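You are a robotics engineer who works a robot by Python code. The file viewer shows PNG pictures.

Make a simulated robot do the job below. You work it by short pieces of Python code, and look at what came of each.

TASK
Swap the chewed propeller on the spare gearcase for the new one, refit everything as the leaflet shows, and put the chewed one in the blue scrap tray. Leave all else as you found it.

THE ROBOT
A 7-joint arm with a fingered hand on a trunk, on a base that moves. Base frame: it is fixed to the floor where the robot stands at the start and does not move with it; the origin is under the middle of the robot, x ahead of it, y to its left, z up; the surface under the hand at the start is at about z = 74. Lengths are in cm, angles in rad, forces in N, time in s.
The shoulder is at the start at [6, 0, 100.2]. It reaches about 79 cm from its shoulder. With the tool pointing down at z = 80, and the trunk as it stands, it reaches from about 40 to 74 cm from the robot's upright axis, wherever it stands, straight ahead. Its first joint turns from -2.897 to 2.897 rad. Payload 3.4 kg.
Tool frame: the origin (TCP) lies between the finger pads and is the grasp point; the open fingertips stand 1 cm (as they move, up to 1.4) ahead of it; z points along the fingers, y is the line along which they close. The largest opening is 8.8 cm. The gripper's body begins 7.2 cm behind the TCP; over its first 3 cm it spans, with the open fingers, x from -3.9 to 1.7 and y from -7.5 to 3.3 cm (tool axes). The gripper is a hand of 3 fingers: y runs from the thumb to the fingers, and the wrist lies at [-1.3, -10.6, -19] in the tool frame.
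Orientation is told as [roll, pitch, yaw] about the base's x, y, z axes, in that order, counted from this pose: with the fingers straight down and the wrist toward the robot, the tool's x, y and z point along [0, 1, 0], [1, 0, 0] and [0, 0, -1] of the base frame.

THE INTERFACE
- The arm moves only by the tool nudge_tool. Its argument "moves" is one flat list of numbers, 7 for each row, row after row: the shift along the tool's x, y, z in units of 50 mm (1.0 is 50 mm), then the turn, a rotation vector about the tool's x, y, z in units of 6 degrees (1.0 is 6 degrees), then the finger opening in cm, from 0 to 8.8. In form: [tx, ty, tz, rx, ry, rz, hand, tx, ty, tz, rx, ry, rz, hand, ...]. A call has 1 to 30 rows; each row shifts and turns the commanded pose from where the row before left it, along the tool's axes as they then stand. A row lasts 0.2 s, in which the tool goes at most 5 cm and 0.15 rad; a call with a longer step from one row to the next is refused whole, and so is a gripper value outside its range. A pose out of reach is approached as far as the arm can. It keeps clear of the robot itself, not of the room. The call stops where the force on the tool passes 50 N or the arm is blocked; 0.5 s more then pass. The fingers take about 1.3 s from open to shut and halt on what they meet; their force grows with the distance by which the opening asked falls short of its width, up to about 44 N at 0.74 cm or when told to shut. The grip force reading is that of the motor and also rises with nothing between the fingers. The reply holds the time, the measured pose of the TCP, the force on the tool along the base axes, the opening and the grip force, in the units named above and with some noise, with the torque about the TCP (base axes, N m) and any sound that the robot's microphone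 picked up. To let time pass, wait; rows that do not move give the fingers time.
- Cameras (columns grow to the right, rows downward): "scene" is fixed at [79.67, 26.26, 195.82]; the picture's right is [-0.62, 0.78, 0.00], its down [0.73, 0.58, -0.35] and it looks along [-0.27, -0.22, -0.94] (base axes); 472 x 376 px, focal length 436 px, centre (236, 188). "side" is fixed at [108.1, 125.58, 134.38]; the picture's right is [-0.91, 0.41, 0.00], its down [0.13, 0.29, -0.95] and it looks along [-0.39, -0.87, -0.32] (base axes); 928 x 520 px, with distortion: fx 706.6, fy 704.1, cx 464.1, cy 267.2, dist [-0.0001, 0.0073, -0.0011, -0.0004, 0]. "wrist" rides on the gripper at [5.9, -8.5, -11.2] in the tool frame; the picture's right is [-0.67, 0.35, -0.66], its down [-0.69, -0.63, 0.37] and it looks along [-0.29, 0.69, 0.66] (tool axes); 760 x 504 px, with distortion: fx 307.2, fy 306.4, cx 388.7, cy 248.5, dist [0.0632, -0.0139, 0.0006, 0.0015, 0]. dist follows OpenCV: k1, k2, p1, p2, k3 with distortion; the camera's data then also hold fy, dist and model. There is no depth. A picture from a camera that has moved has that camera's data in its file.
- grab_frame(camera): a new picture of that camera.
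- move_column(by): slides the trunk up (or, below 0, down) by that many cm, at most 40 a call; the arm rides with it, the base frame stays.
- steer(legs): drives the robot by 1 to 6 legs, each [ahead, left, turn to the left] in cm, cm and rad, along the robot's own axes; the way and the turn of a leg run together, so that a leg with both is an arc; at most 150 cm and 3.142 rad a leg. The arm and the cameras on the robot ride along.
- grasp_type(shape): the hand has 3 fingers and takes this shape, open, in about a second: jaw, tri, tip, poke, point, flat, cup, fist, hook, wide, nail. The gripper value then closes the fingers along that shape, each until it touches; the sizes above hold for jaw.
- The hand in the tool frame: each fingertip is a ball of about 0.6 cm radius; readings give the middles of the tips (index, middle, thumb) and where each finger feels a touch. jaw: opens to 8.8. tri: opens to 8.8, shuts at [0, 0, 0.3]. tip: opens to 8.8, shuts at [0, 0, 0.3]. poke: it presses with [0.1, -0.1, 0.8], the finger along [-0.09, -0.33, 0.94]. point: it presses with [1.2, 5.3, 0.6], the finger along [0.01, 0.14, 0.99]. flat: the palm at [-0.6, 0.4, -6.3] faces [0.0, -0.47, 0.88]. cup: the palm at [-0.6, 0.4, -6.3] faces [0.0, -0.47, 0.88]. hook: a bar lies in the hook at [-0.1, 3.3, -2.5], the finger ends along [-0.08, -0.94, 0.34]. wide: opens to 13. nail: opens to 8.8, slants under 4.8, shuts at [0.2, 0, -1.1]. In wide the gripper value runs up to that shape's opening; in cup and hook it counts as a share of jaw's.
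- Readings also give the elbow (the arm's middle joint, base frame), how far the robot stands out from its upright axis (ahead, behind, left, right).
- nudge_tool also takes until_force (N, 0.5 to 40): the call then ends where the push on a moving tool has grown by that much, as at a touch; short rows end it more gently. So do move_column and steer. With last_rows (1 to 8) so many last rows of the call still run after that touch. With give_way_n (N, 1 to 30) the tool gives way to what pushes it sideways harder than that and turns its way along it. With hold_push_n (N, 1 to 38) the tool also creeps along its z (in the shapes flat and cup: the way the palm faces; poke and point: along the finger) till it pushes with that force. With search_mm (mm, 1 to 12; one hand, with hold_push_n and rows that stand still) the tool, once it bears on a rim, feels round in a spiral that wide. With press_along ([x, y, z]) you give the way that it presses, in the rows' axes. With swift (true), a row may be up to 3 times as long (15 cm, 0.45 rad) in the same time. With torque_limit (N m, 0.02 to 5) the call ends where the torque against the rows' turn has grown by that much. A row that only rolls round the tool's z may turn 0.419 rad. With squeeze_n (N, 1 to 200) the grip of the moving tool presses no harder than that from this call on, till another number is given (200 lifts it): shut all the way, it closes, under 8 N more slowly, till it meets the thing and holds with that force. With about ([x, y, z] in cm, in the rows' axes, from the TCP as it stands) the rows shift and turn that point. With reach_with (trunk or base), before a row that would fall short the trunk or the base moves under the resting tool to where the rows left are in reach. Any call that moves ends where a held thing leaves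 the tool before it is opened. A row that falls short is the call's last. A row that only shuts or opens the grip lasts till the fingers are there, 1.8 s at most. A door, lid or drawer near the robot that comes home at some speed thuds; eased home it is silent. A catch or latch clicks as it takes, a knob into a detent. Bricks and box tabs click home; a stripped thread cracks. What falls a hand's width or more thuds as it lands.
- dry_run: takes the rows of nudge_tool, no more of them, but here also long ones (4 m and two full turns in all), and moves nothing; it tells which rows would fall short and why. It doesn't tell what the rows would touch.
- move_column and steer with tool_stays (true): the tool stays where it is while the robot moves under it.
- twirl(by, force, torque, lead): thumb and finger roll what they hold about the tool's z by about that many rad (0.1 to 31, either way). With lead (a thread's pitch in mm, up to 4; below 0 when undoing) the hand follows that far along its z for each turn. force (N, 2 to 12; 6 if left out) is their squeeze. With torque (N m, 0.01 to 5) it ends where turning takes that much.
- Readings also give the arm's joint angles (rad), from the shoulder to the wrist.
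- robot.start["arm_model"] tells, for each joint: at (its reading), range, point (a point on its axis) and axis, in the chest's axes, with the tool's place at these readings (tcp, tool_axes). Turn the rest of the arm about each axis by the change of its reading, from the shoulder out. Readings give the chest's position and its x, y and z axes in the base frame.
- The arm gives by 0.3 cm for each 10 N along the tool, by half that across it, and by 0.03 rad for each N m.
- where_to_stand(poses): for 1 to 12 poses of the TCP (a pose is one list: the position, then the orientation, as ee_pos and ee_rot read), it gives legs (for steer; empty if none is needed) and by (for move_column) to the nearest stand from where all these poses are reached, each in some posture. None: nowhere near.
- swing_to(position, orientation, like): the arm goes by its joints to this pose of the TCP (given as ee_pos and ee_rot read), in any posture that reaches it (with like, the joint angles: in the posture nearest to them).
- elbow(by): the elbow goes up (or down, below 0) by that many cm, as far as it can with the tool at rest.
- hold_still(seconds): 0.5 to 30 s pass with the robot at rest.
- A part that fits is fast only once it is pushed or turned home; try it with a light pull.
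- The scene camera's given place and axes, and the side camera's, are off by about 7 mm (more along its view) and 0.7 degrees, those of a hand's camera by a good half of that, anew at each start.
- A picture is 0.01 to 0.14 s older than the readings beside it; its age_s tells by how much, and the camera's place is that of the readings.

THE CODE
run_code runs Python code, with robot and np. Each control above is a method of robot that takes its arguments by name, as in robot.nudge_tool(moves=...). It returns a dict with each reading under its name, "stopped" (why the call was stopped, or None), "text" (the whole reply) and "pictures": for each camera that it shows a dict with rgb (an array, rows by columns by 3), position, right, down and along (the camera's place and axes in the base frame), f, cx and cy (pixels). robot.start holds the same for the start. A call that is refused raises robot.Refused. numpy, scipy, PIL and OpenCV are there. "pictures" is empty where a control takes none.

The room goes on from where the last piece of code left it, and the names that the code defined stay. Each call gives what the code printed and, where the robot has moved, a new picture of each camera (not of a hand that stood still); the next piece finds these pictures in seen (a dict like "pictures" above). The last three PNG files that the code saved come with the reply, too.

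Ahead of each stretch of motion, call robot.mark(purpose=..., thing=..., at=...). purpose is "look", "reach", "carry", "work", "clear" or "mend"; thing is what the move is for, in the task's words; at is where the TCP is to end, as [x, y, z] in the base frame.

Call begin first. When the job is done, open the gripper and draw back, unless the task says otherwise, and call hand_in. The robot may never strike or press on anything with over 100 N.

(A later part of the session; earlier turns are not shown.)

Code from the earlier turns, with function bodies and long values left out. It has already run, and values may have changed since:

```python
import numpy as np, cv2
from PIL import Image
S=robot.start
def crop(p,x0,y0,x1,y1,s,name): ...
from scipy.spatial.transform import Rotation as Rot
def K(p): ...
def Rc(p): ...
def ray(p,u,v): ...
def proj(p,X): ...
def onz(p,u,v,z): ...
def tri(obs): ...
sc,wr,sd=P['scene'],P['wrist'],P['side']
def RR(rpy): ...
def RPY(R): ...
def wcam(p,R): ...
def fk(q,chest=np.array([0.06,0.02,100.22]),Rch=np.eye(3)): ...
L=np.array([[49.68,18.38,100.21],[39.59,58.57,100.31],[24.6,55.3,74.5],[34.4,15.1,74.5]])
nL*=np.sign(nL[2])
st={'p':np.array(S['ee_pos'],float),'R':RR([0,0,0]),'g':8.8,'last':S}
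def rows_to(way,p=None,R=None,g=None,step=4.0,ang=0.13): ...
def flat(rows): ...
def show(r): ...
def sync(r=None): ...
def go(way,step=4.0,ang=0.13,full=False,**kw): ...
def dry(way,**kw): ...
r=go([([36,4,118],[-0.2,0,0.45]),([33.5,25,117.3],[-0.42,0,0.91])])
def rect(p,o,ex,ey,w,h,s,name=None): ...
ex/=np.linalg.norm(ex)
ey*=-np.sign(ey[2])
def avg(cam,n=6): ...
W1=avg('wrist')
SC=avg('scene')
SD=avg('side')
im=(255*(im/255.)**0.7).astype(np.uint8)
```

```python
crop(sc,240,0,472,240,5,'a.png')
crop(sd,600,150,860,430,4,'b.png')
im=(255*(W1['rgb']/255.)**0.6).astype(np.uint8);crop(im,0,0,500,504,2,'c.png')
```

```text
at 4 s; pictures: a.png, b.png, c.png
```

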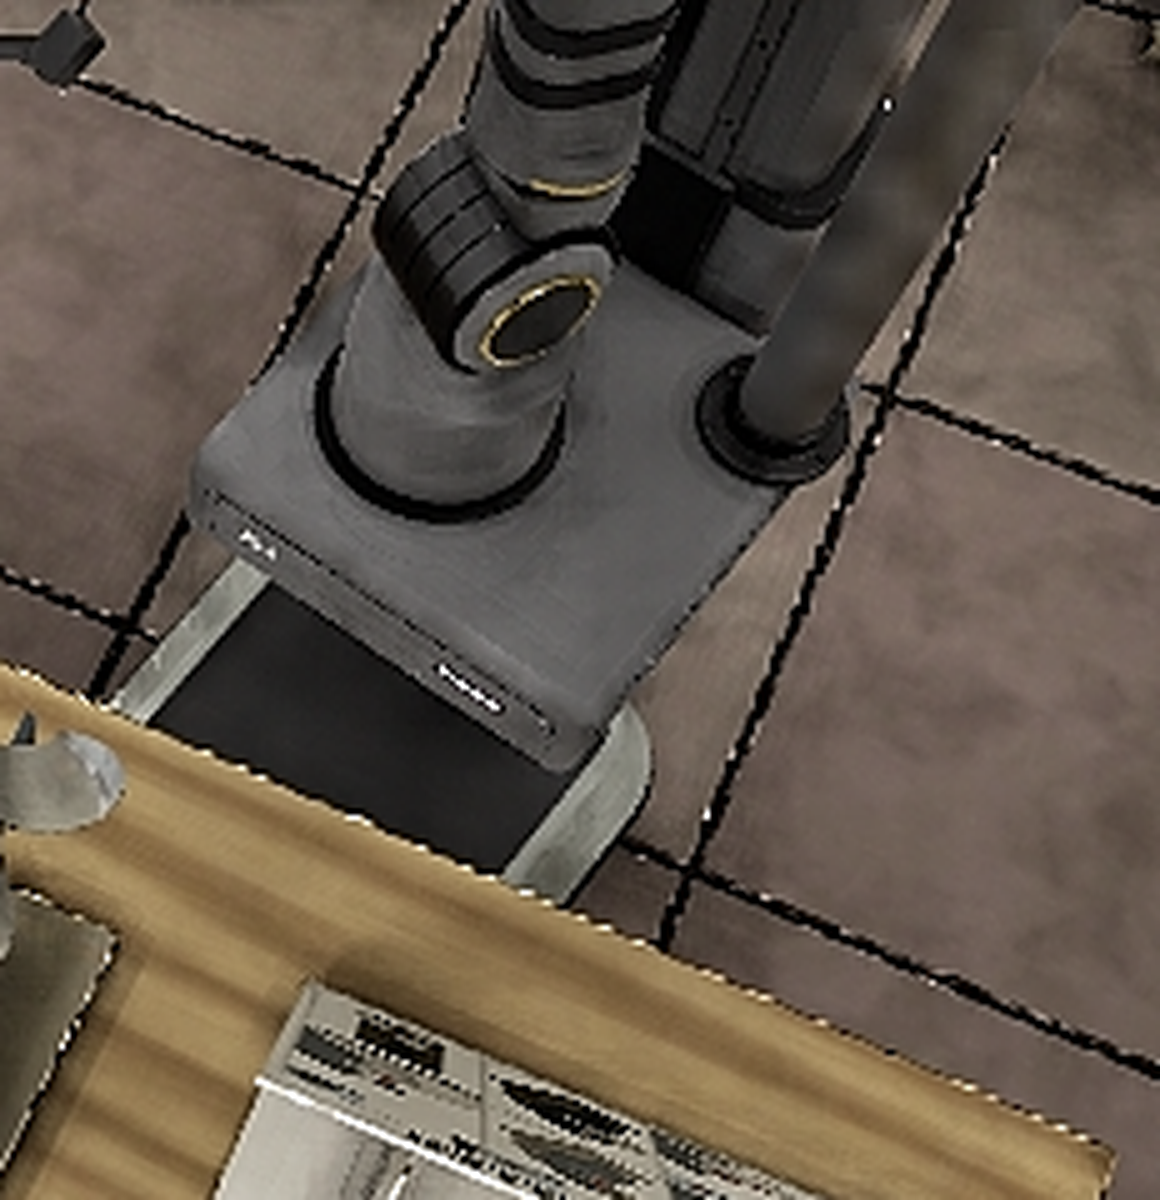

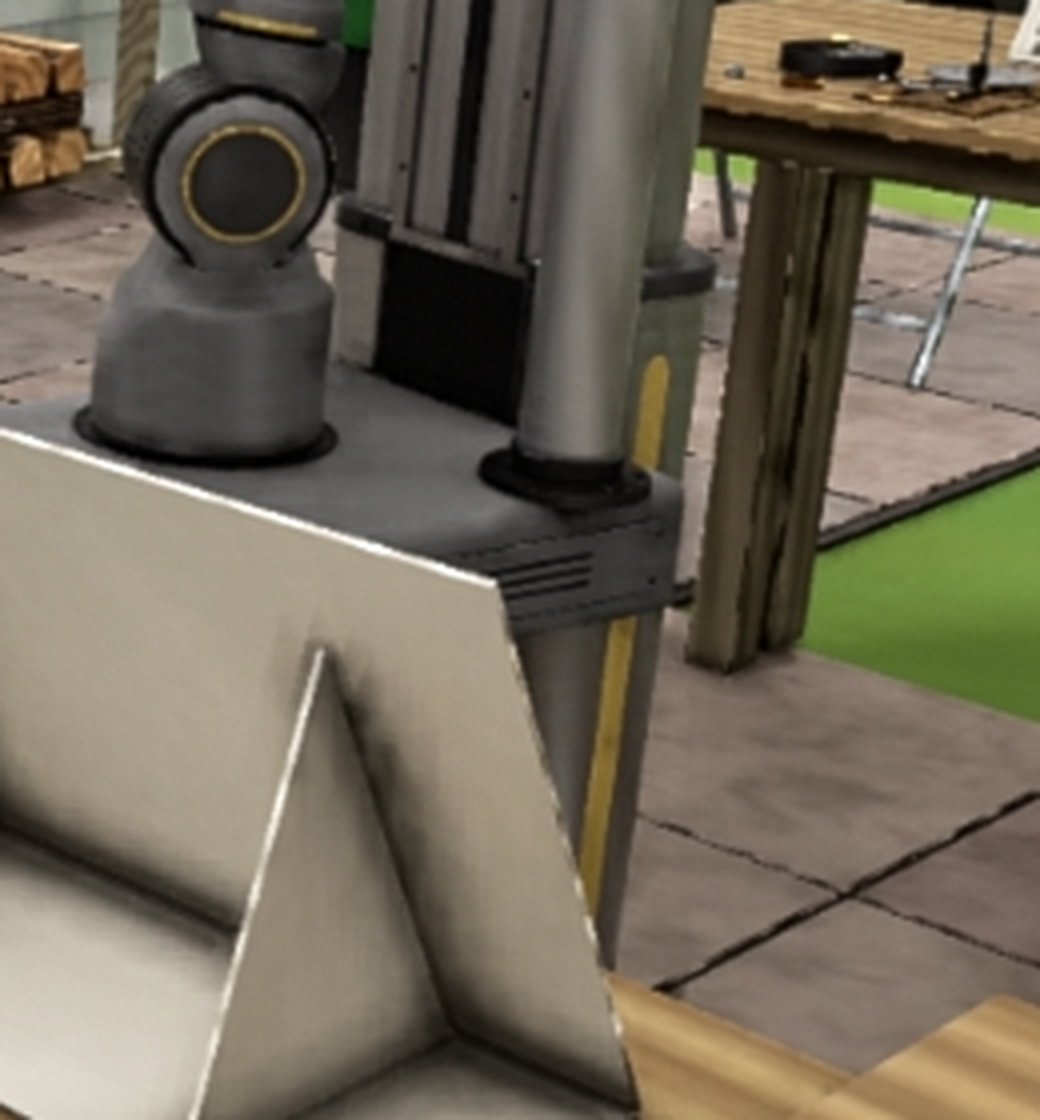

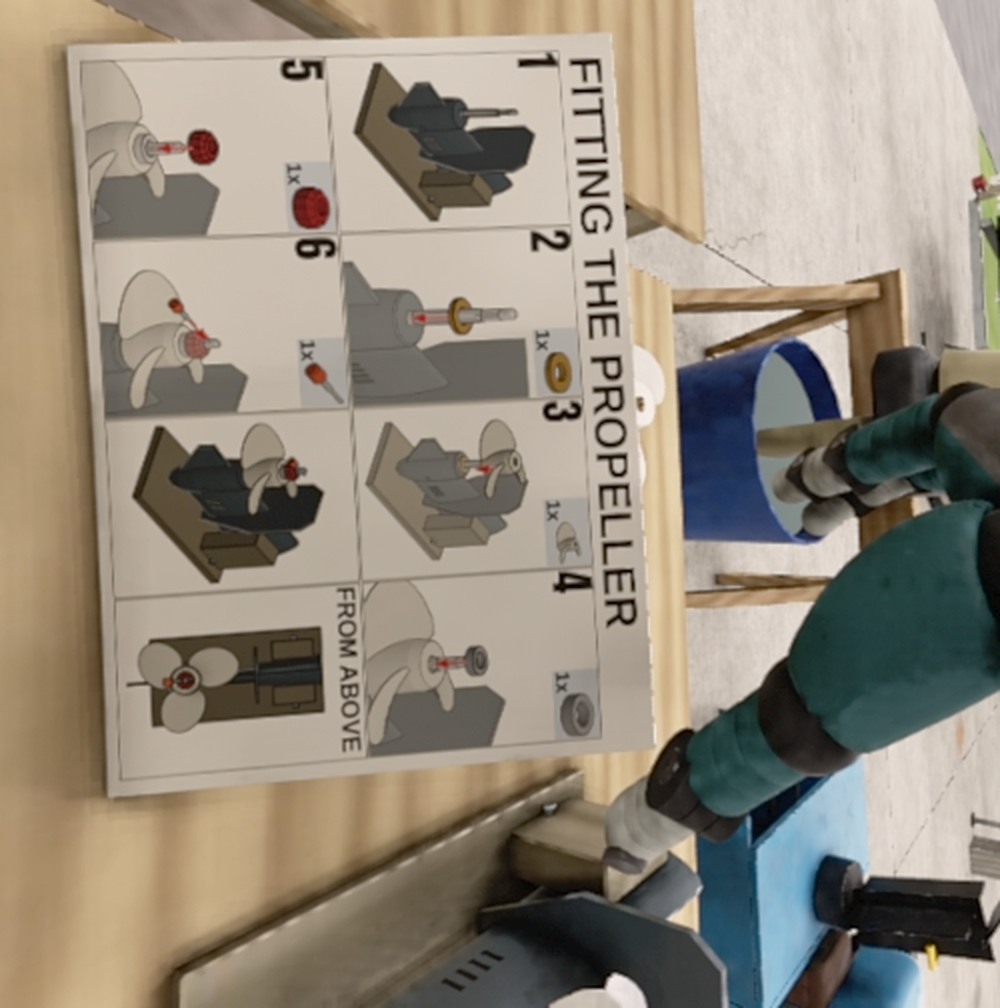

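```python
print('carriage',onz(sc,279,93,84.5),onz(sc,358,144,84.5))
a=onz(sc,150+680/6,100+520/6,76);b=onz(sc,150+407/6,100+1072/6,76);c=onz(sc,150+115/6,100+922/6,76);print(a,b,c,np.arctan2(*(b-a)[[1,0]]),np.arctan2(*(b-c)[[1,0]])-np.pi/2)
print('pin wrist', [onz(wr,140+u/8-.5,100+v/8-.5,103.2) for u,v in [(275,545),(400,420),(480,335),(600,235)]])
print('pin scene', [onz(sc,150+u/6-.5,100+v/6-.5,103.2) for u,v in [(513,235),(493,280),(455,350)]])
dry([([44.8,-3,111],[0,0,1.78],4.0),([44.8,-3,103.6],None),([40,-4,103.6],None),([38,-25,100],None),([38,-30,75.3],None)])
```

```text
carriage [16.028 -8.072 84.5  ] [15.578 19.354 84.5  ]
[39.631  4.672 76.   ] [68.591 11.148 76.   ] [71.677 -3.767 76.   ] 0.2199918782657287 0.2039959592374272
pin wrist [array([ 44.992,  -3.506, 103.2  ]), array([ 46.878,  -3.052, 103.2  ]), array([ 48.241,  -2.697, 103.2  ]), array([ 50.213,  -2.351, 103.2  ])]
pin scene [array([ 43.245,  -2.992, 103.2  ]), array([ 45.264,  -2.384, 103.2  ]), array([ 48.518,  -1.663, 103.2  ])]
25 every row is in reach
fingertips at the last pose, as now bent (base frame): [[36.5, -25.3, 75.0], [37.9, -24.9, 74.9], [39.1, -34.9, 75.1]]
at 4 s; pictures: scene, wrist, side
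```

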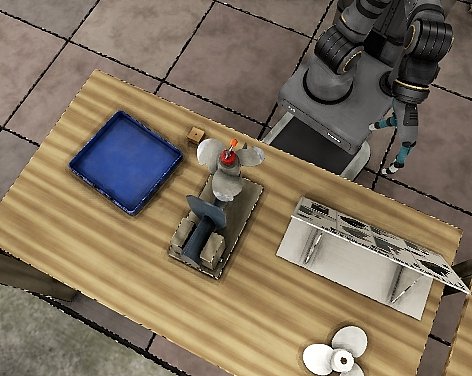

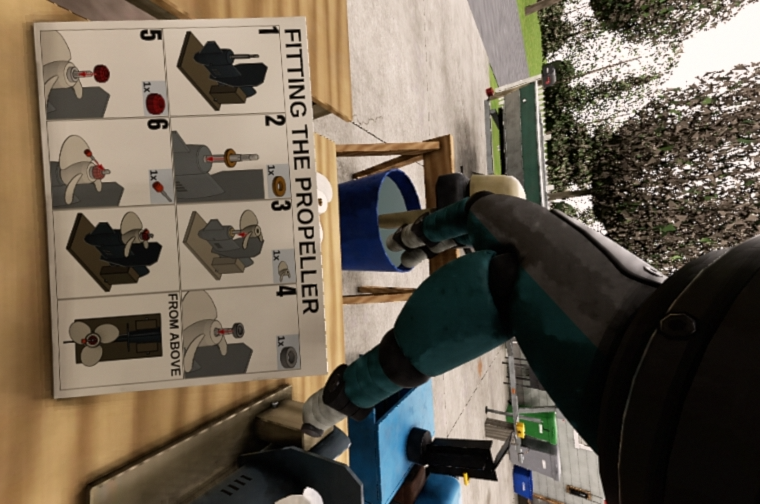

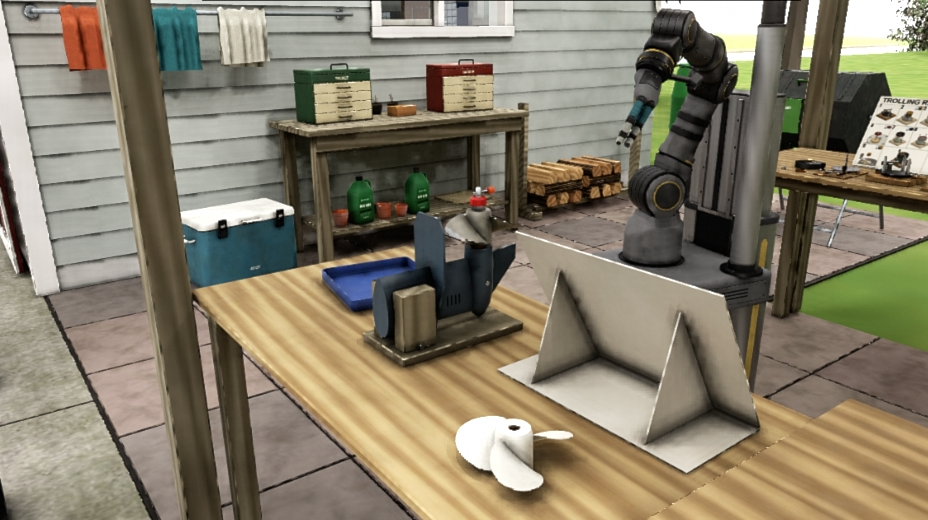

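```python
TH=0.215;YP=TH+np.pi/2
robot.mark(purpose='reach',thing='cross pin',at=[44.8,-3.1,103.6])
r=go([([43,3,114],[-0.08,0,1.6],5.0),([44.7,-3.1,108.5],[0,0,YP],4.0)],full=True)
W2=avg('wrist',4);r2=r
u,v=proj(W2,[47,-2.7,103])[0];print(u,v)
crop(W2,int(u)-80,int(v)-80,int(u)+80,int(v)+80,6,'a.png')
```

```text
clock: 6.5
ee_pos: [44.85, -3.13, 108.42]
ee_rot: [0.0, -0.001, 1.789]
force: [0.1, 0.3, -1.2]
moment: [-0.06, 0.01, -0.02]
grip_width: 3.94
grasp_force: 0.0
shape: jaw
fingertips: [[0.48, 2.57, 0.41], [-0.95, 2.53, 0.44], [0.04, -2.69, 0.29]]
joint angles: [0.239, 0.408, -0.098, 1.124, 0.62, 1.923, -1.998]
elbow: [18.96, -3.77, 122.46]
joints allow a turn about the tool's z of: [3.84, -0.175]
trunk travel left (down, up): [-47.5, 11.5]
robot x, y, heading: [-0.07, 0.12, -0.002]
stands out: [53.0, 24.5, 24.0, 23.7]
chest position: [-0.05, 0.01, 100.06]
chest axes: [[1.0, 0.0, 0.0002], [0.0, 1.0, -0.0004], [-0.0002, 0.0004, 1.0]]
349.55870449690593 348.95966560774434
at 6 s; pictures: scene, wrist, side, a.png
```

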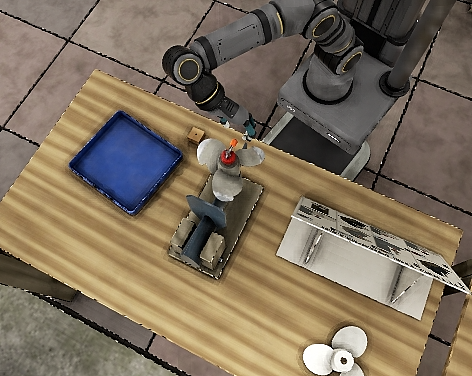

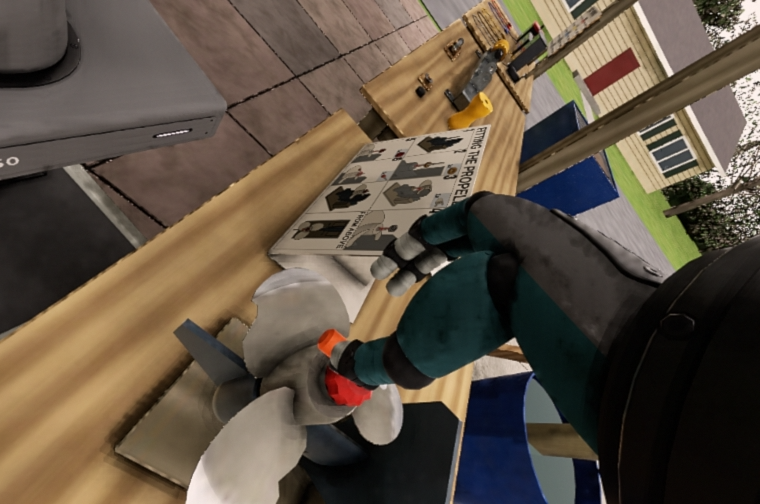

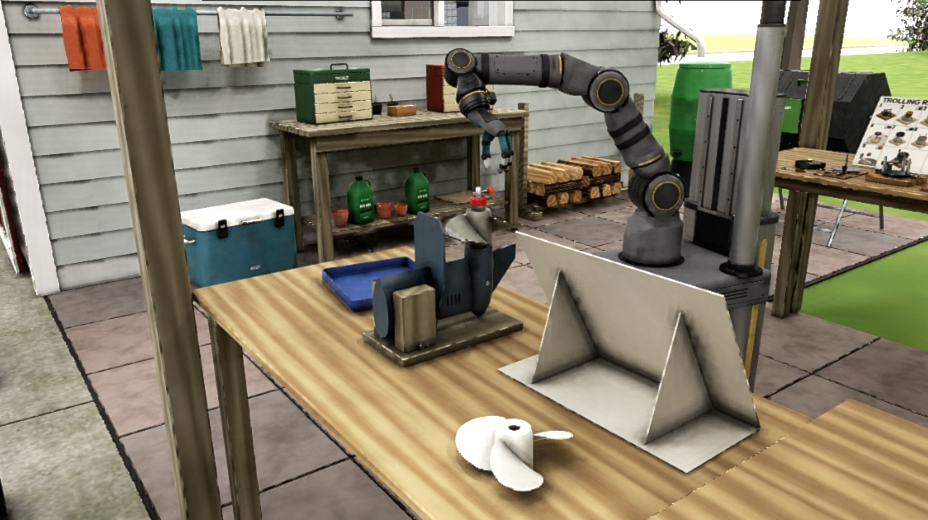

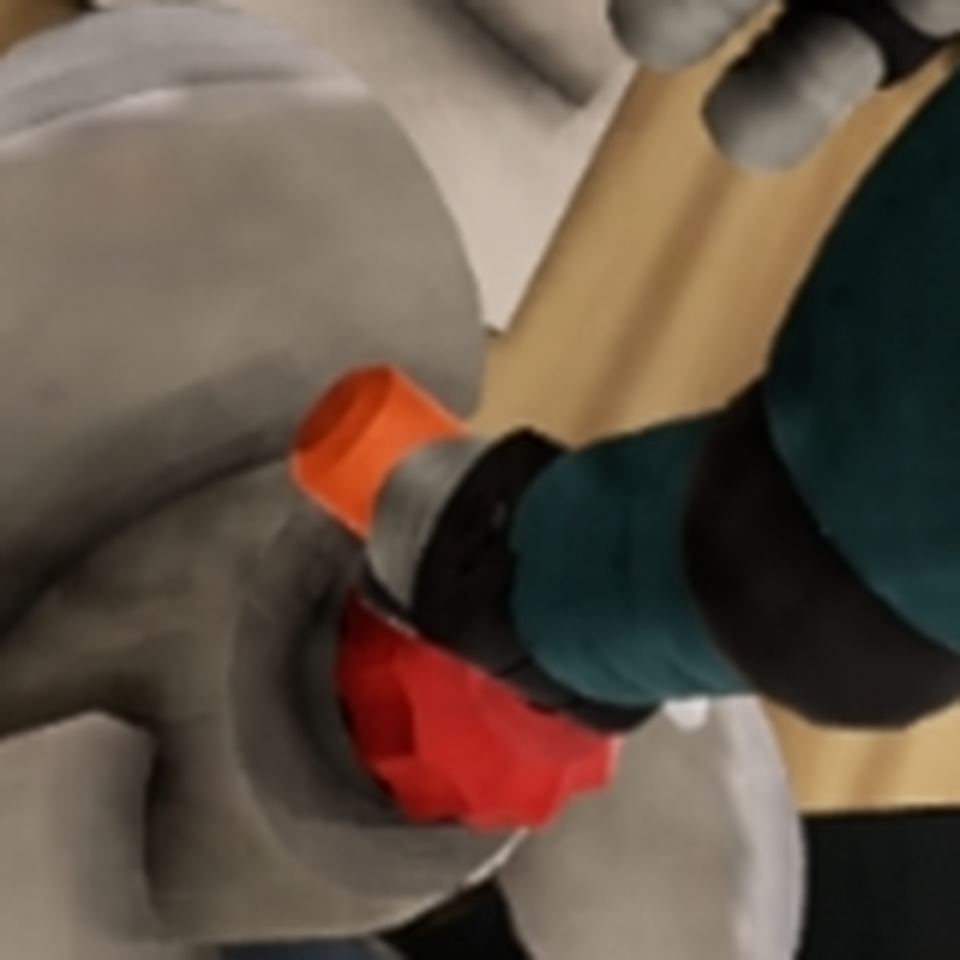

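```python
from PIL import ImageDraw
def sheet(items,name,half=12,s=10,cols=6,gam=0.75):
    n=len(items);w=2*half*s;rows=(n+cols-1)//cols
    out=Image.new('RGB',(w*min(cols,n),w*rows))
    for i,(lab,p,u,v) in enumerate(items):
        u=int(round(u));v=int(round(v))
        M=np.array([[1/s,0,u-half],[0,1/s,v-half]])
        im=cv2.warpAffine(p['rgb'],M,(w,w),flags=cv2.INTER_CUBIC|cv2.WARP_INVERSE_MAP)
        im=Image.fromarray((255*(im/255.)**gam).astype(np.uint8));d=ImageDraw.Draw(im)
        c=half*s
        for a,b in [((c-40,c),(c-15,c)),((c+15,c),(c+40,c)),((c,c-40),(c,c-15)),((c,c+15),(c,c+40))]: d.line([a,b],fill=(0,255,0))
        d.rectangle([0,0,w-1,w-1],outline=(255,255,255));d.text((3,3),f'{lab} {u},{v}',fill=(0,255,255))
        out.paste(im,((i%cols)*w,(i//cols)*w))
    out.save(name)
IM=dict(wr=wr,W1=W1,W2=W2,SC=SC,SD=SD)
obs=[('A','W1',54,398),('A','W2',269,253),('A','SC',302,195),('B','W1',327,373),('B','SC',291,216),('B','SD',516,232),
('C','W1',305,17),('C','W2',490,125),('C','SC',470,293),('C','SD',724,296),('D','W1',34,22),('D','W2',364,144),
('D','SC',440,255),('D','SD',759,428),('E','wr',38,125),('E','W2',353,324),('E','SC',276,255),('E','SD',498,369),
('F','wr',37,264),('F','W1',88,486),('F','W2',234,317),('F','SC',263,187),('F','SD',523,321),('G','wr',183,321),
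('G','W2',114,449),('G','SC',211,175),('H','wr',100,298),('H','W2',174,332),('H','SC',245,143),('H','SD',515,244)]
sheet([(a+' '+b,IM[b],u,v) for a,b,u,v in obs],'a.png')
```

```text
at 6 s; pictures: a.png
```

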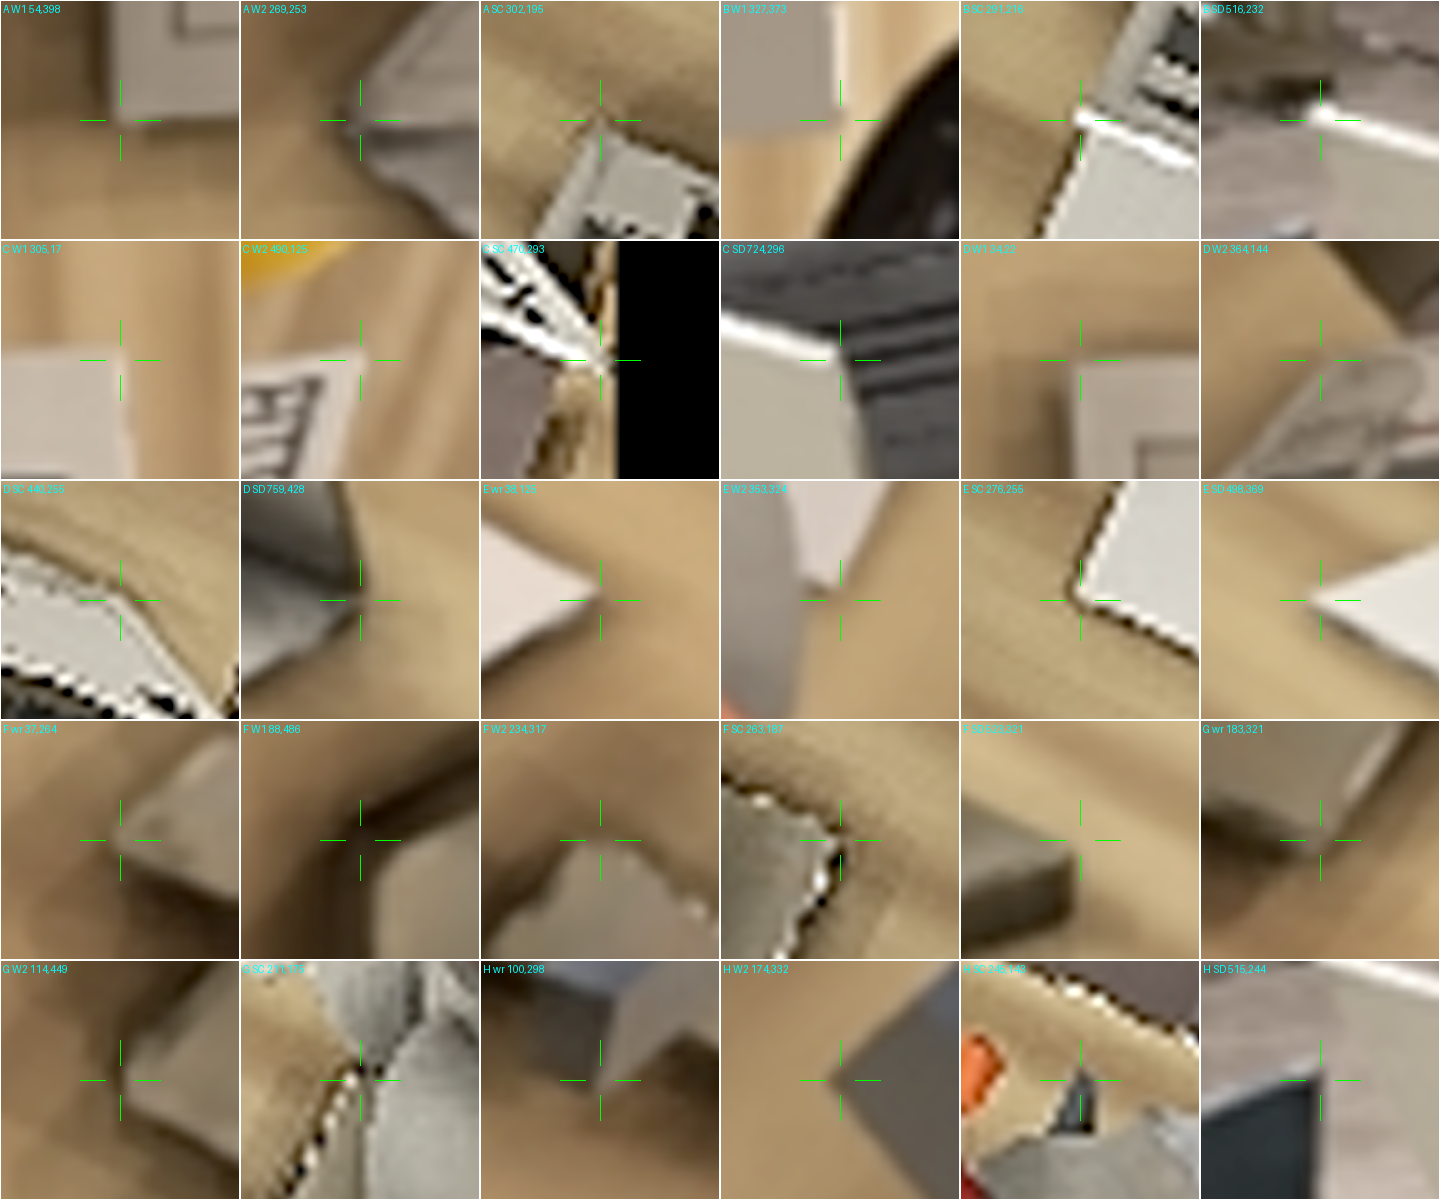

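```python
from scipy.optimize import least_squares
OBS=[('A','W1',53.3,398.3),('A','W2',268.5,253.7),('A','SC',302,195.5),('B','W1',326.5,373.8),('B','SC',290.7,215.6),('B','SD',515.3,231.3),
('C','W1',305,15.8),('C','W2',490.3,124),('C','SC',470.5,293.5),('C','SD',724,295),('D','W1',33,21.6),('D','W2',364.5,143),
('D','SC',440.3,254.8),('D','SD',759.3,427.5),('E','wr',38.2,124.2),('E','W2',352.5,323.3),('E','SC',275.5,255),('E','SD',496.6,369),
('F','wr',36.5,264),('F','W1',89,487.5),('F','W2',233,316),('F','SC',263,186.7),('F','SD',522.5,322),('G','wr',183.3,321),
('G','W2',114,450),('G','SC',210.5,173.5),('H','wr',100,299),('H','W2',173,332),
('kface','wr',174.3,166.4),('kface','W2',324.3,338.3),
('top','wr',207,130.1),('top','SD',477.8,186.6),('top','SC',227.8,152.8),
('knob','wr',180.8,160.8),('knob','SD',490.5,189.5),('knob','SC',233.3,142.3),
('blk','wr',232.2,390.5),('blk','SC',195.5,134),('new','SD',513.7,427.3),('new','SC',343.1,360.1),('new','W1',321,202.3),
('I','SC',420,319.8),('I','SD',686,472)]
CAL={'w':np.zeros(6),'SC':np.zeros(6),'SD':np.zeros(6)}
def kind(p): return {760:'w',472:'SC',928:'SD'}[p['rgb'].shape[1]]
def cor(p,cal=None,extra=None):
    c=(cal or CAL)[kind(p)].copy()
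    if extra is not None: c=c+extra
    M=Rc(p);q=dict(p);q['position']=p['position']+M@c[:3];M=M@Rot.from_rotvec(c[3:]).as_matrix()
    q.update(right=M[:,0],down=M[:,1],along=M[:,2]);return q
TOOLOBS=[]
def ba(verbose=True):
    names=sorted({o[0] for o in OBS});ims=sorted({o[1] for o in OBS if kind(IM[o[1]])=='w'})
    X0=np.array([tri([(IM[b],u,v) for a,b,u,v in OBS if a==n])[0] for n in names])
    def f(x,ret=False):
        cal={'w':x[:6],'SC':x[6:12],'SD':x[12:18]};E=x[18:18+6*len(ims)].reshape(-1,6);X=x[18+6*len(ims):].reshape(-1,3)
        C={k:cor(IM[k],cal,E[ims.index(k)] if k in ims else None) for k in {o[1] for o in OBS}}
        e=np.array([proj(C[b],X[names.index(a)])[0]-[u,v] for a,b,u,v in OBS])
        if ret: return cal,dict(zip(names,X)),e
        t=[(proj(cor(p,cal),Xk)[0]-[u,v])/s for p,Xk,u,v,s in TOOLOBS]
        return np.concatenate([e.ravel()/0.7,np.ravel(t),x[:3]/.25,x[3:6]/.005,x[6:9]/.5,x[9:12]/.008,x[12:15]/.5,x[15:18]/.008,(E/[.04,.04,.04,.001,.001,.001]).ravel()])
    s=least_squares(f,np.concatenate([np.zeros(18+6*len(ims)),X0.ravel()]),loss='soft_l1',f_scale=2)
    cal,X,e=f(s.x,True);CAL.update(cal)
    if verbose:
        print(cal);print('rms',e.std(),[(o[:2],x.round(1)) for o,x in zip(OBS,e) if np.abs(x).max()>1.2]);print({k:v.round(2) for k,v in X.items()})
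        print('sd',np.sqrt(np.diag(np.linalg.inv(s.jac.T@s.jac)))[:6])
    return X
PT=ba()
def overlay(p,curves,box,s,name,gam=0.8):
    x0,y0,x1,y1=box
    M=np.array([[1/s,0,x0],[0,1/s,y0]])
    im=cv2.warpAffine(p['rgb'],M,(int((x1-x0)*s),int((y1-y0)*s)),flags=cv2.INTER_CUBIC|cv2.WARP_INVERSE_MAP)
    im=Image.fromarray((255*(im/255.)**gam).astype(np.uint8));d=ImageDraw.Draw(im)
    for c in curves:
        uv=(proj(p,c)-[x0,y0])*s
        if len(uv)==1: a,b=uv[0];d.line([(a-5,b),(a+5,b)],fill=(0,255,0));d.line([(a,b-5),(a,b+5)],fill=(0,255,0))
        else: d.line([tuple(q) for q in uv],fill=(0,255,0))
    if name: im.save(name)
    return im
def circ(c,n,r):
    n=np.array(n,float);n/=np.linalg.norm(n);a=np.cross(n,[.3,.5,.7]);a/=np.linalg.norm(a);b=np.cross(n,a);t=np.linspace(0,2*np.pi,49)[:,None]
    return np.array(c)+r*(np.cos(t)*a+np.sin(t)*b)
def tips(p,r):
    return [circ(c,c-p['position'],.6) for c in [np.array(r['ee_pos'])+RR(r['ee_rot'])@t for t in r['fingertips']]]
c=cor(W2);overlay(c,tips(c,r2),(290,220,470,400),6,'a.png')
c=cor(wr);overlay(c,tips(c,S),(270,210,470,450),4,'b.png');
```

```text
{'w': array([ 0.067,  0.161,  0.004,  0.004, -0.002,  0.001]), 'SC': array([-0.098,  0.119, -0.207, -0.006, -0.013, -0.003]), 'SD': array([-0.328,  0.036,  0.199, -0.001, -0.006,  0.002])}
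rms 0.7023833665827184 [(('A', 'W2'), array([-2.1, -1.8])), (('A', 'SC'), array([-1.6,  0.4])), (('C', 'SC'), array([ 1.3, -0.6])), (('G', 'W2'), array([1. , 2.1])), (('G', 'SC'), array([ 3.5, -1.6]))]
{'A': array([36.35, 13.82, 74.33]), 'B': array([50.84, 17.57, 99.99]), 'C': array([ 40.43,  57.92, 100.07]), 'D': array([25.99, 54.41, 74.03]), 'E': array([54.81, 18.68, 73.87]), 'F': array([41.36,  3.72, 75.24]), 'G': array([ 45.71, -11.69,  71.87]), 'H': array([39.44, -4.97, 86.31]), 'I': array([44.7 , 59.17, 74.09]), 'blk': array([ 41.1 , -22.56,  76.93]), 'kface': array([ 45.64,  -3.15, 102.2 ]), 'knob': array([ 45.79,  -3.33, 103.1 ]), 'new': array([66.63, 47.75, 80.61]), 'top': array([ 48.91,  -2.53, 103.97])}
sd [0.144 0.148 0.138 0.003 0.002 0.002]
at 6 s; pictures: a.png, b.png
```

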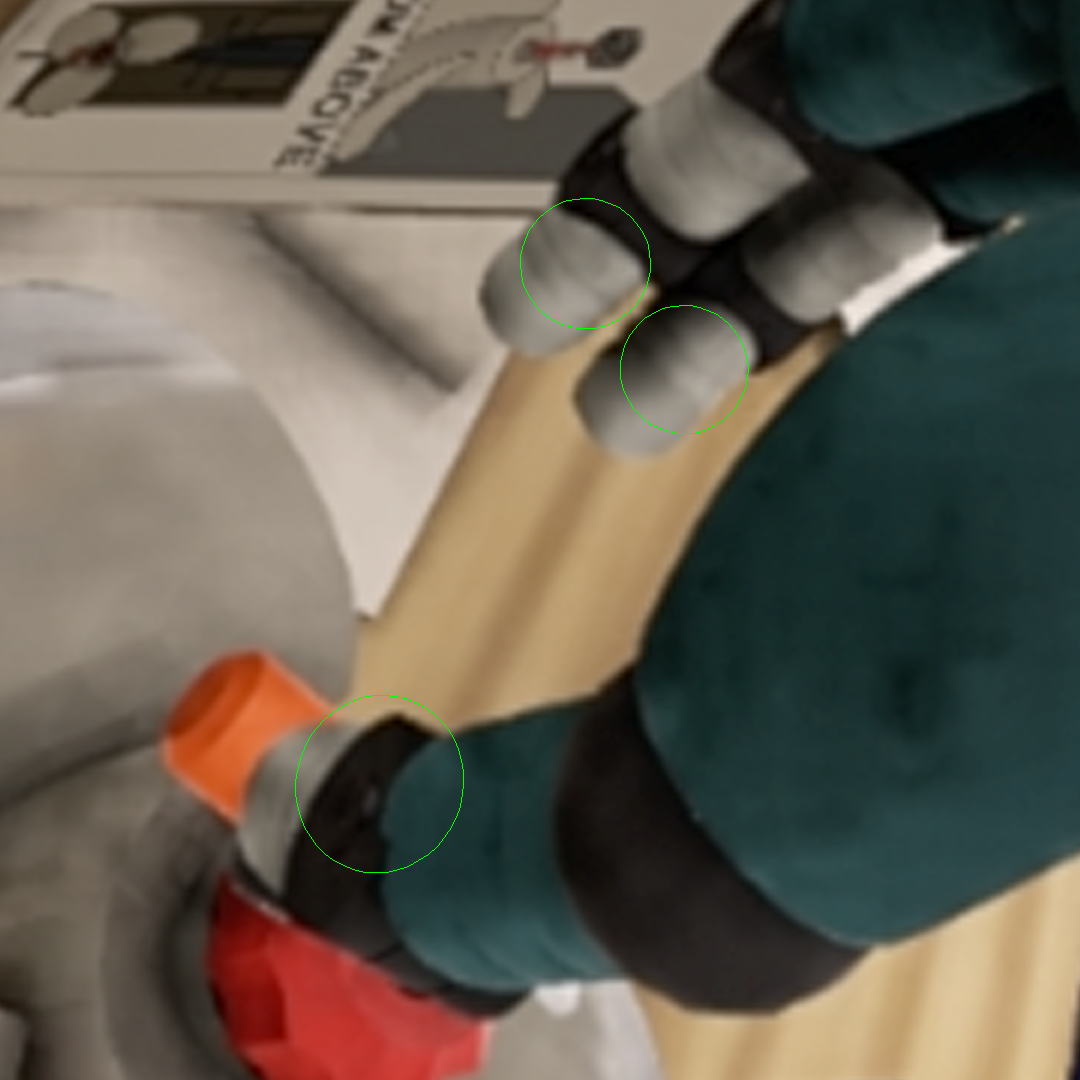

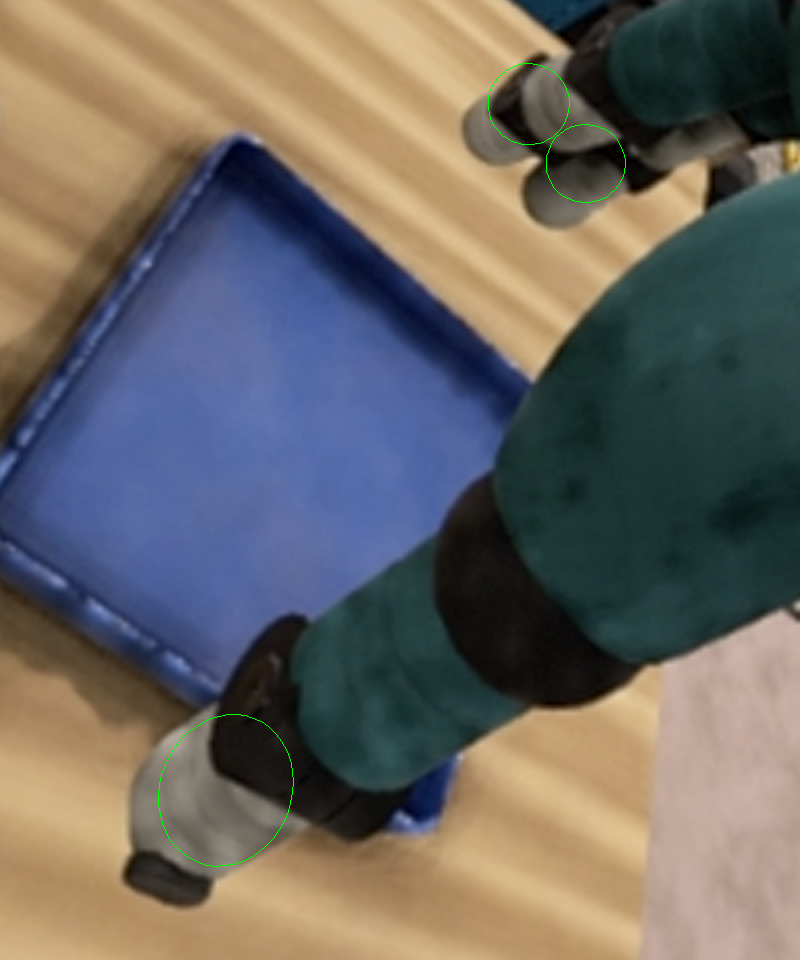

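```python
OBS=[o for o in OBS if o[:2] not in [('G','SC'),('A','SC')]]
PT=ba()
SD2=avg('side',6);SC2=avg('scene',6)
c=cor(SD2);overlay(c,tips(c,r2)+[PT['knob'][None],PT['kface'][None],PT['top'][None]],(455,140,525,225),13,'a.png')
c=cor(SC2);overlay(c,tips(c,r2)+[PT['knob'][None],PT['kface'][None],PT['top'][None]],(205,105,275,180),13,'b.png');
```

```text
{'w': array([ 0.046,  0.182,  0.086,  0.005, -0.002,  0.002]), 'SC': array([-0.074,  0.097, -0.263, -0.008, -0.014, -0.006]), 'SD': array([-0.316, -0.005,  0.15 , -0.003, -0.007,  0.   ])}
rms 0.3839107451364653 [(('A', 'W2'), array([-2. , -0.6]))]
{'A': array([36.47, 13.87, 74.13]), 'B': array([50.95, 17.61, 99.88]), 'C': array([ 40.49,  57.95, 100.07]), 'D': array([26.06, 54.48, 74.05]), 'E': array([54.92, 18.76, 73.77]), 'F': array([41.45,  3.78, 75.12]), 'G': array([ 45.13, -11.64,  74.87]), 'H': array([39.44, -5.02, 86.73]), 'I': array([44.76, 59.27, 74.1 ]), 'blk': array([ 41.28, -22.62,  76.46]), 'kface': array([ 45.58,  -3.22, 102.35]), 'knob': array([ 45.93,  -3.29, 102.95]), 'new': array([66.71, 47.88, 80.58]), 'top': array([ 49.06,  -2.49, 103.83])}
sd [0.144 0.149 0.138 0.003 0.002 0.002]
at 6 s; pictures: a.png, b.png
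```

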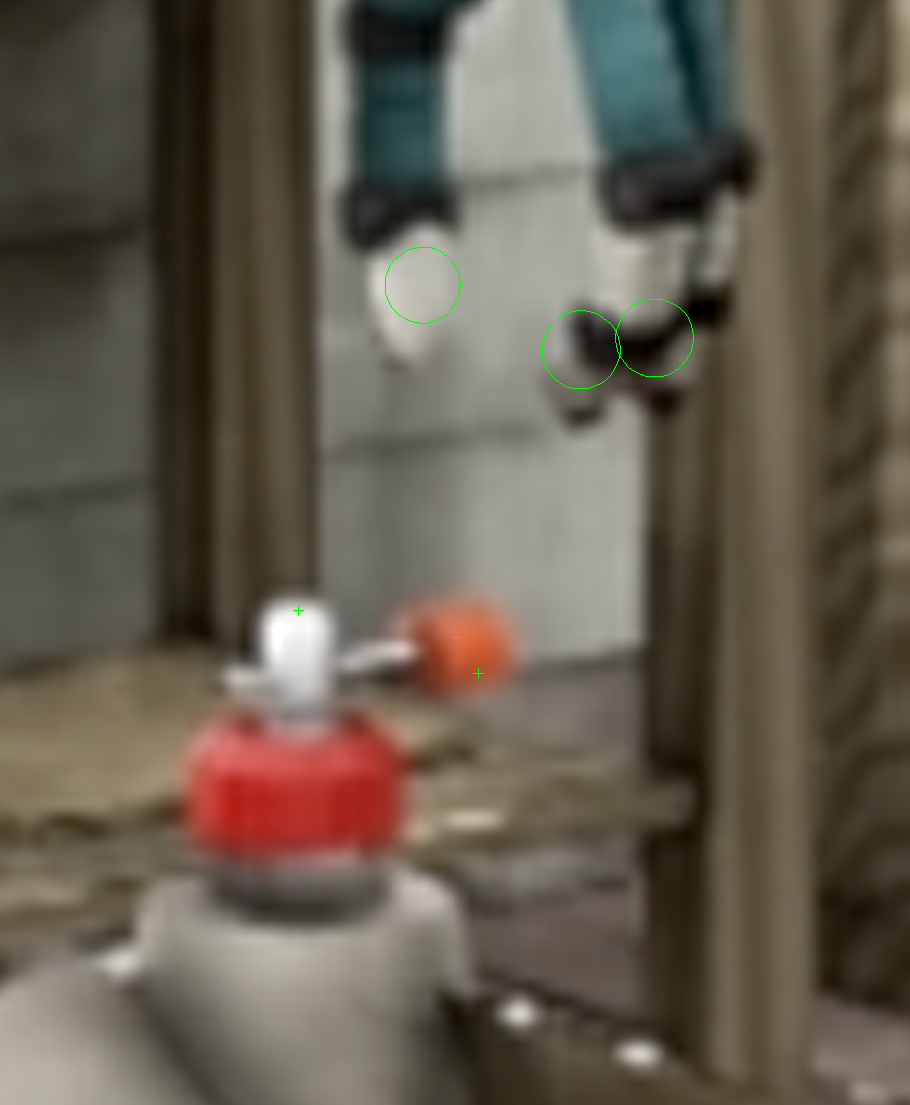

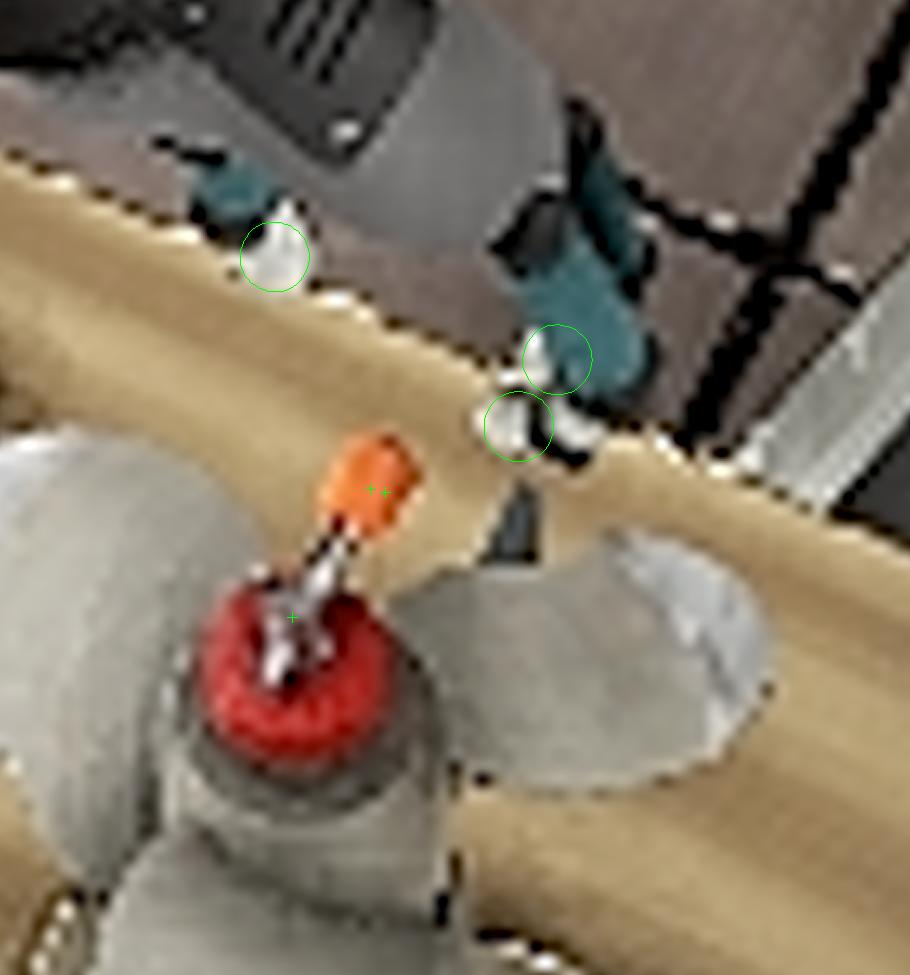

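```python
robot.mark(purpose='reach',thing='cross pin',at=[45.8,-3.28,103.3])
r=go([([45.7,-3.28,105.3],[0,0,YP],3.6),([45.7,-3.28,103.3],[0,0,YP],3.4,1.0)],until_force=4)
print(r['fingertips'])
W3=avg('wrist',4);r3=r;SD3=avg('side',4);SC3=avg('scene',4)
c=cor(W3);overlay(c,tips(c,r3)+[PT['knob'][None],PT['kface'][None],PT['top'][None]],(300,230,480,410),6,'a.png')
c=cor(SD3);overlay(c,tips(c,r3)+[PT['knob'][None],PT['top'][None]],(455,160,525,225),13,'b.png')
c=cor(SC3);overlay(c,tips(c,r3)+[PT['knob'][None],PT['top'][None]],(205,115,265,175),13,'c.png');
```

```text
{'stopped': None, 'clock': 9.7, 'ee_pos': [45.68, -3.36, 103.2], 'ee_rot': [0.0, 0.001, 1.789], 'force': [-0.4, -0.3, -0.1], 'moment': [0.01, 0.0, 0.03], 'grip_width': 3.38, 'grasp_force': 0.0, 'joint angles': [0.237, 0.436, -0.093, 1.25, 0.595, 1.791, -2.082]}
[[0.52, 2.25, 0.4], [-0.87, 2.24, 0.35], [0.04, -2.5, 0.34]]
at 10 s; pictures: scene, wrist, side, a.png, b.png, c.png
```

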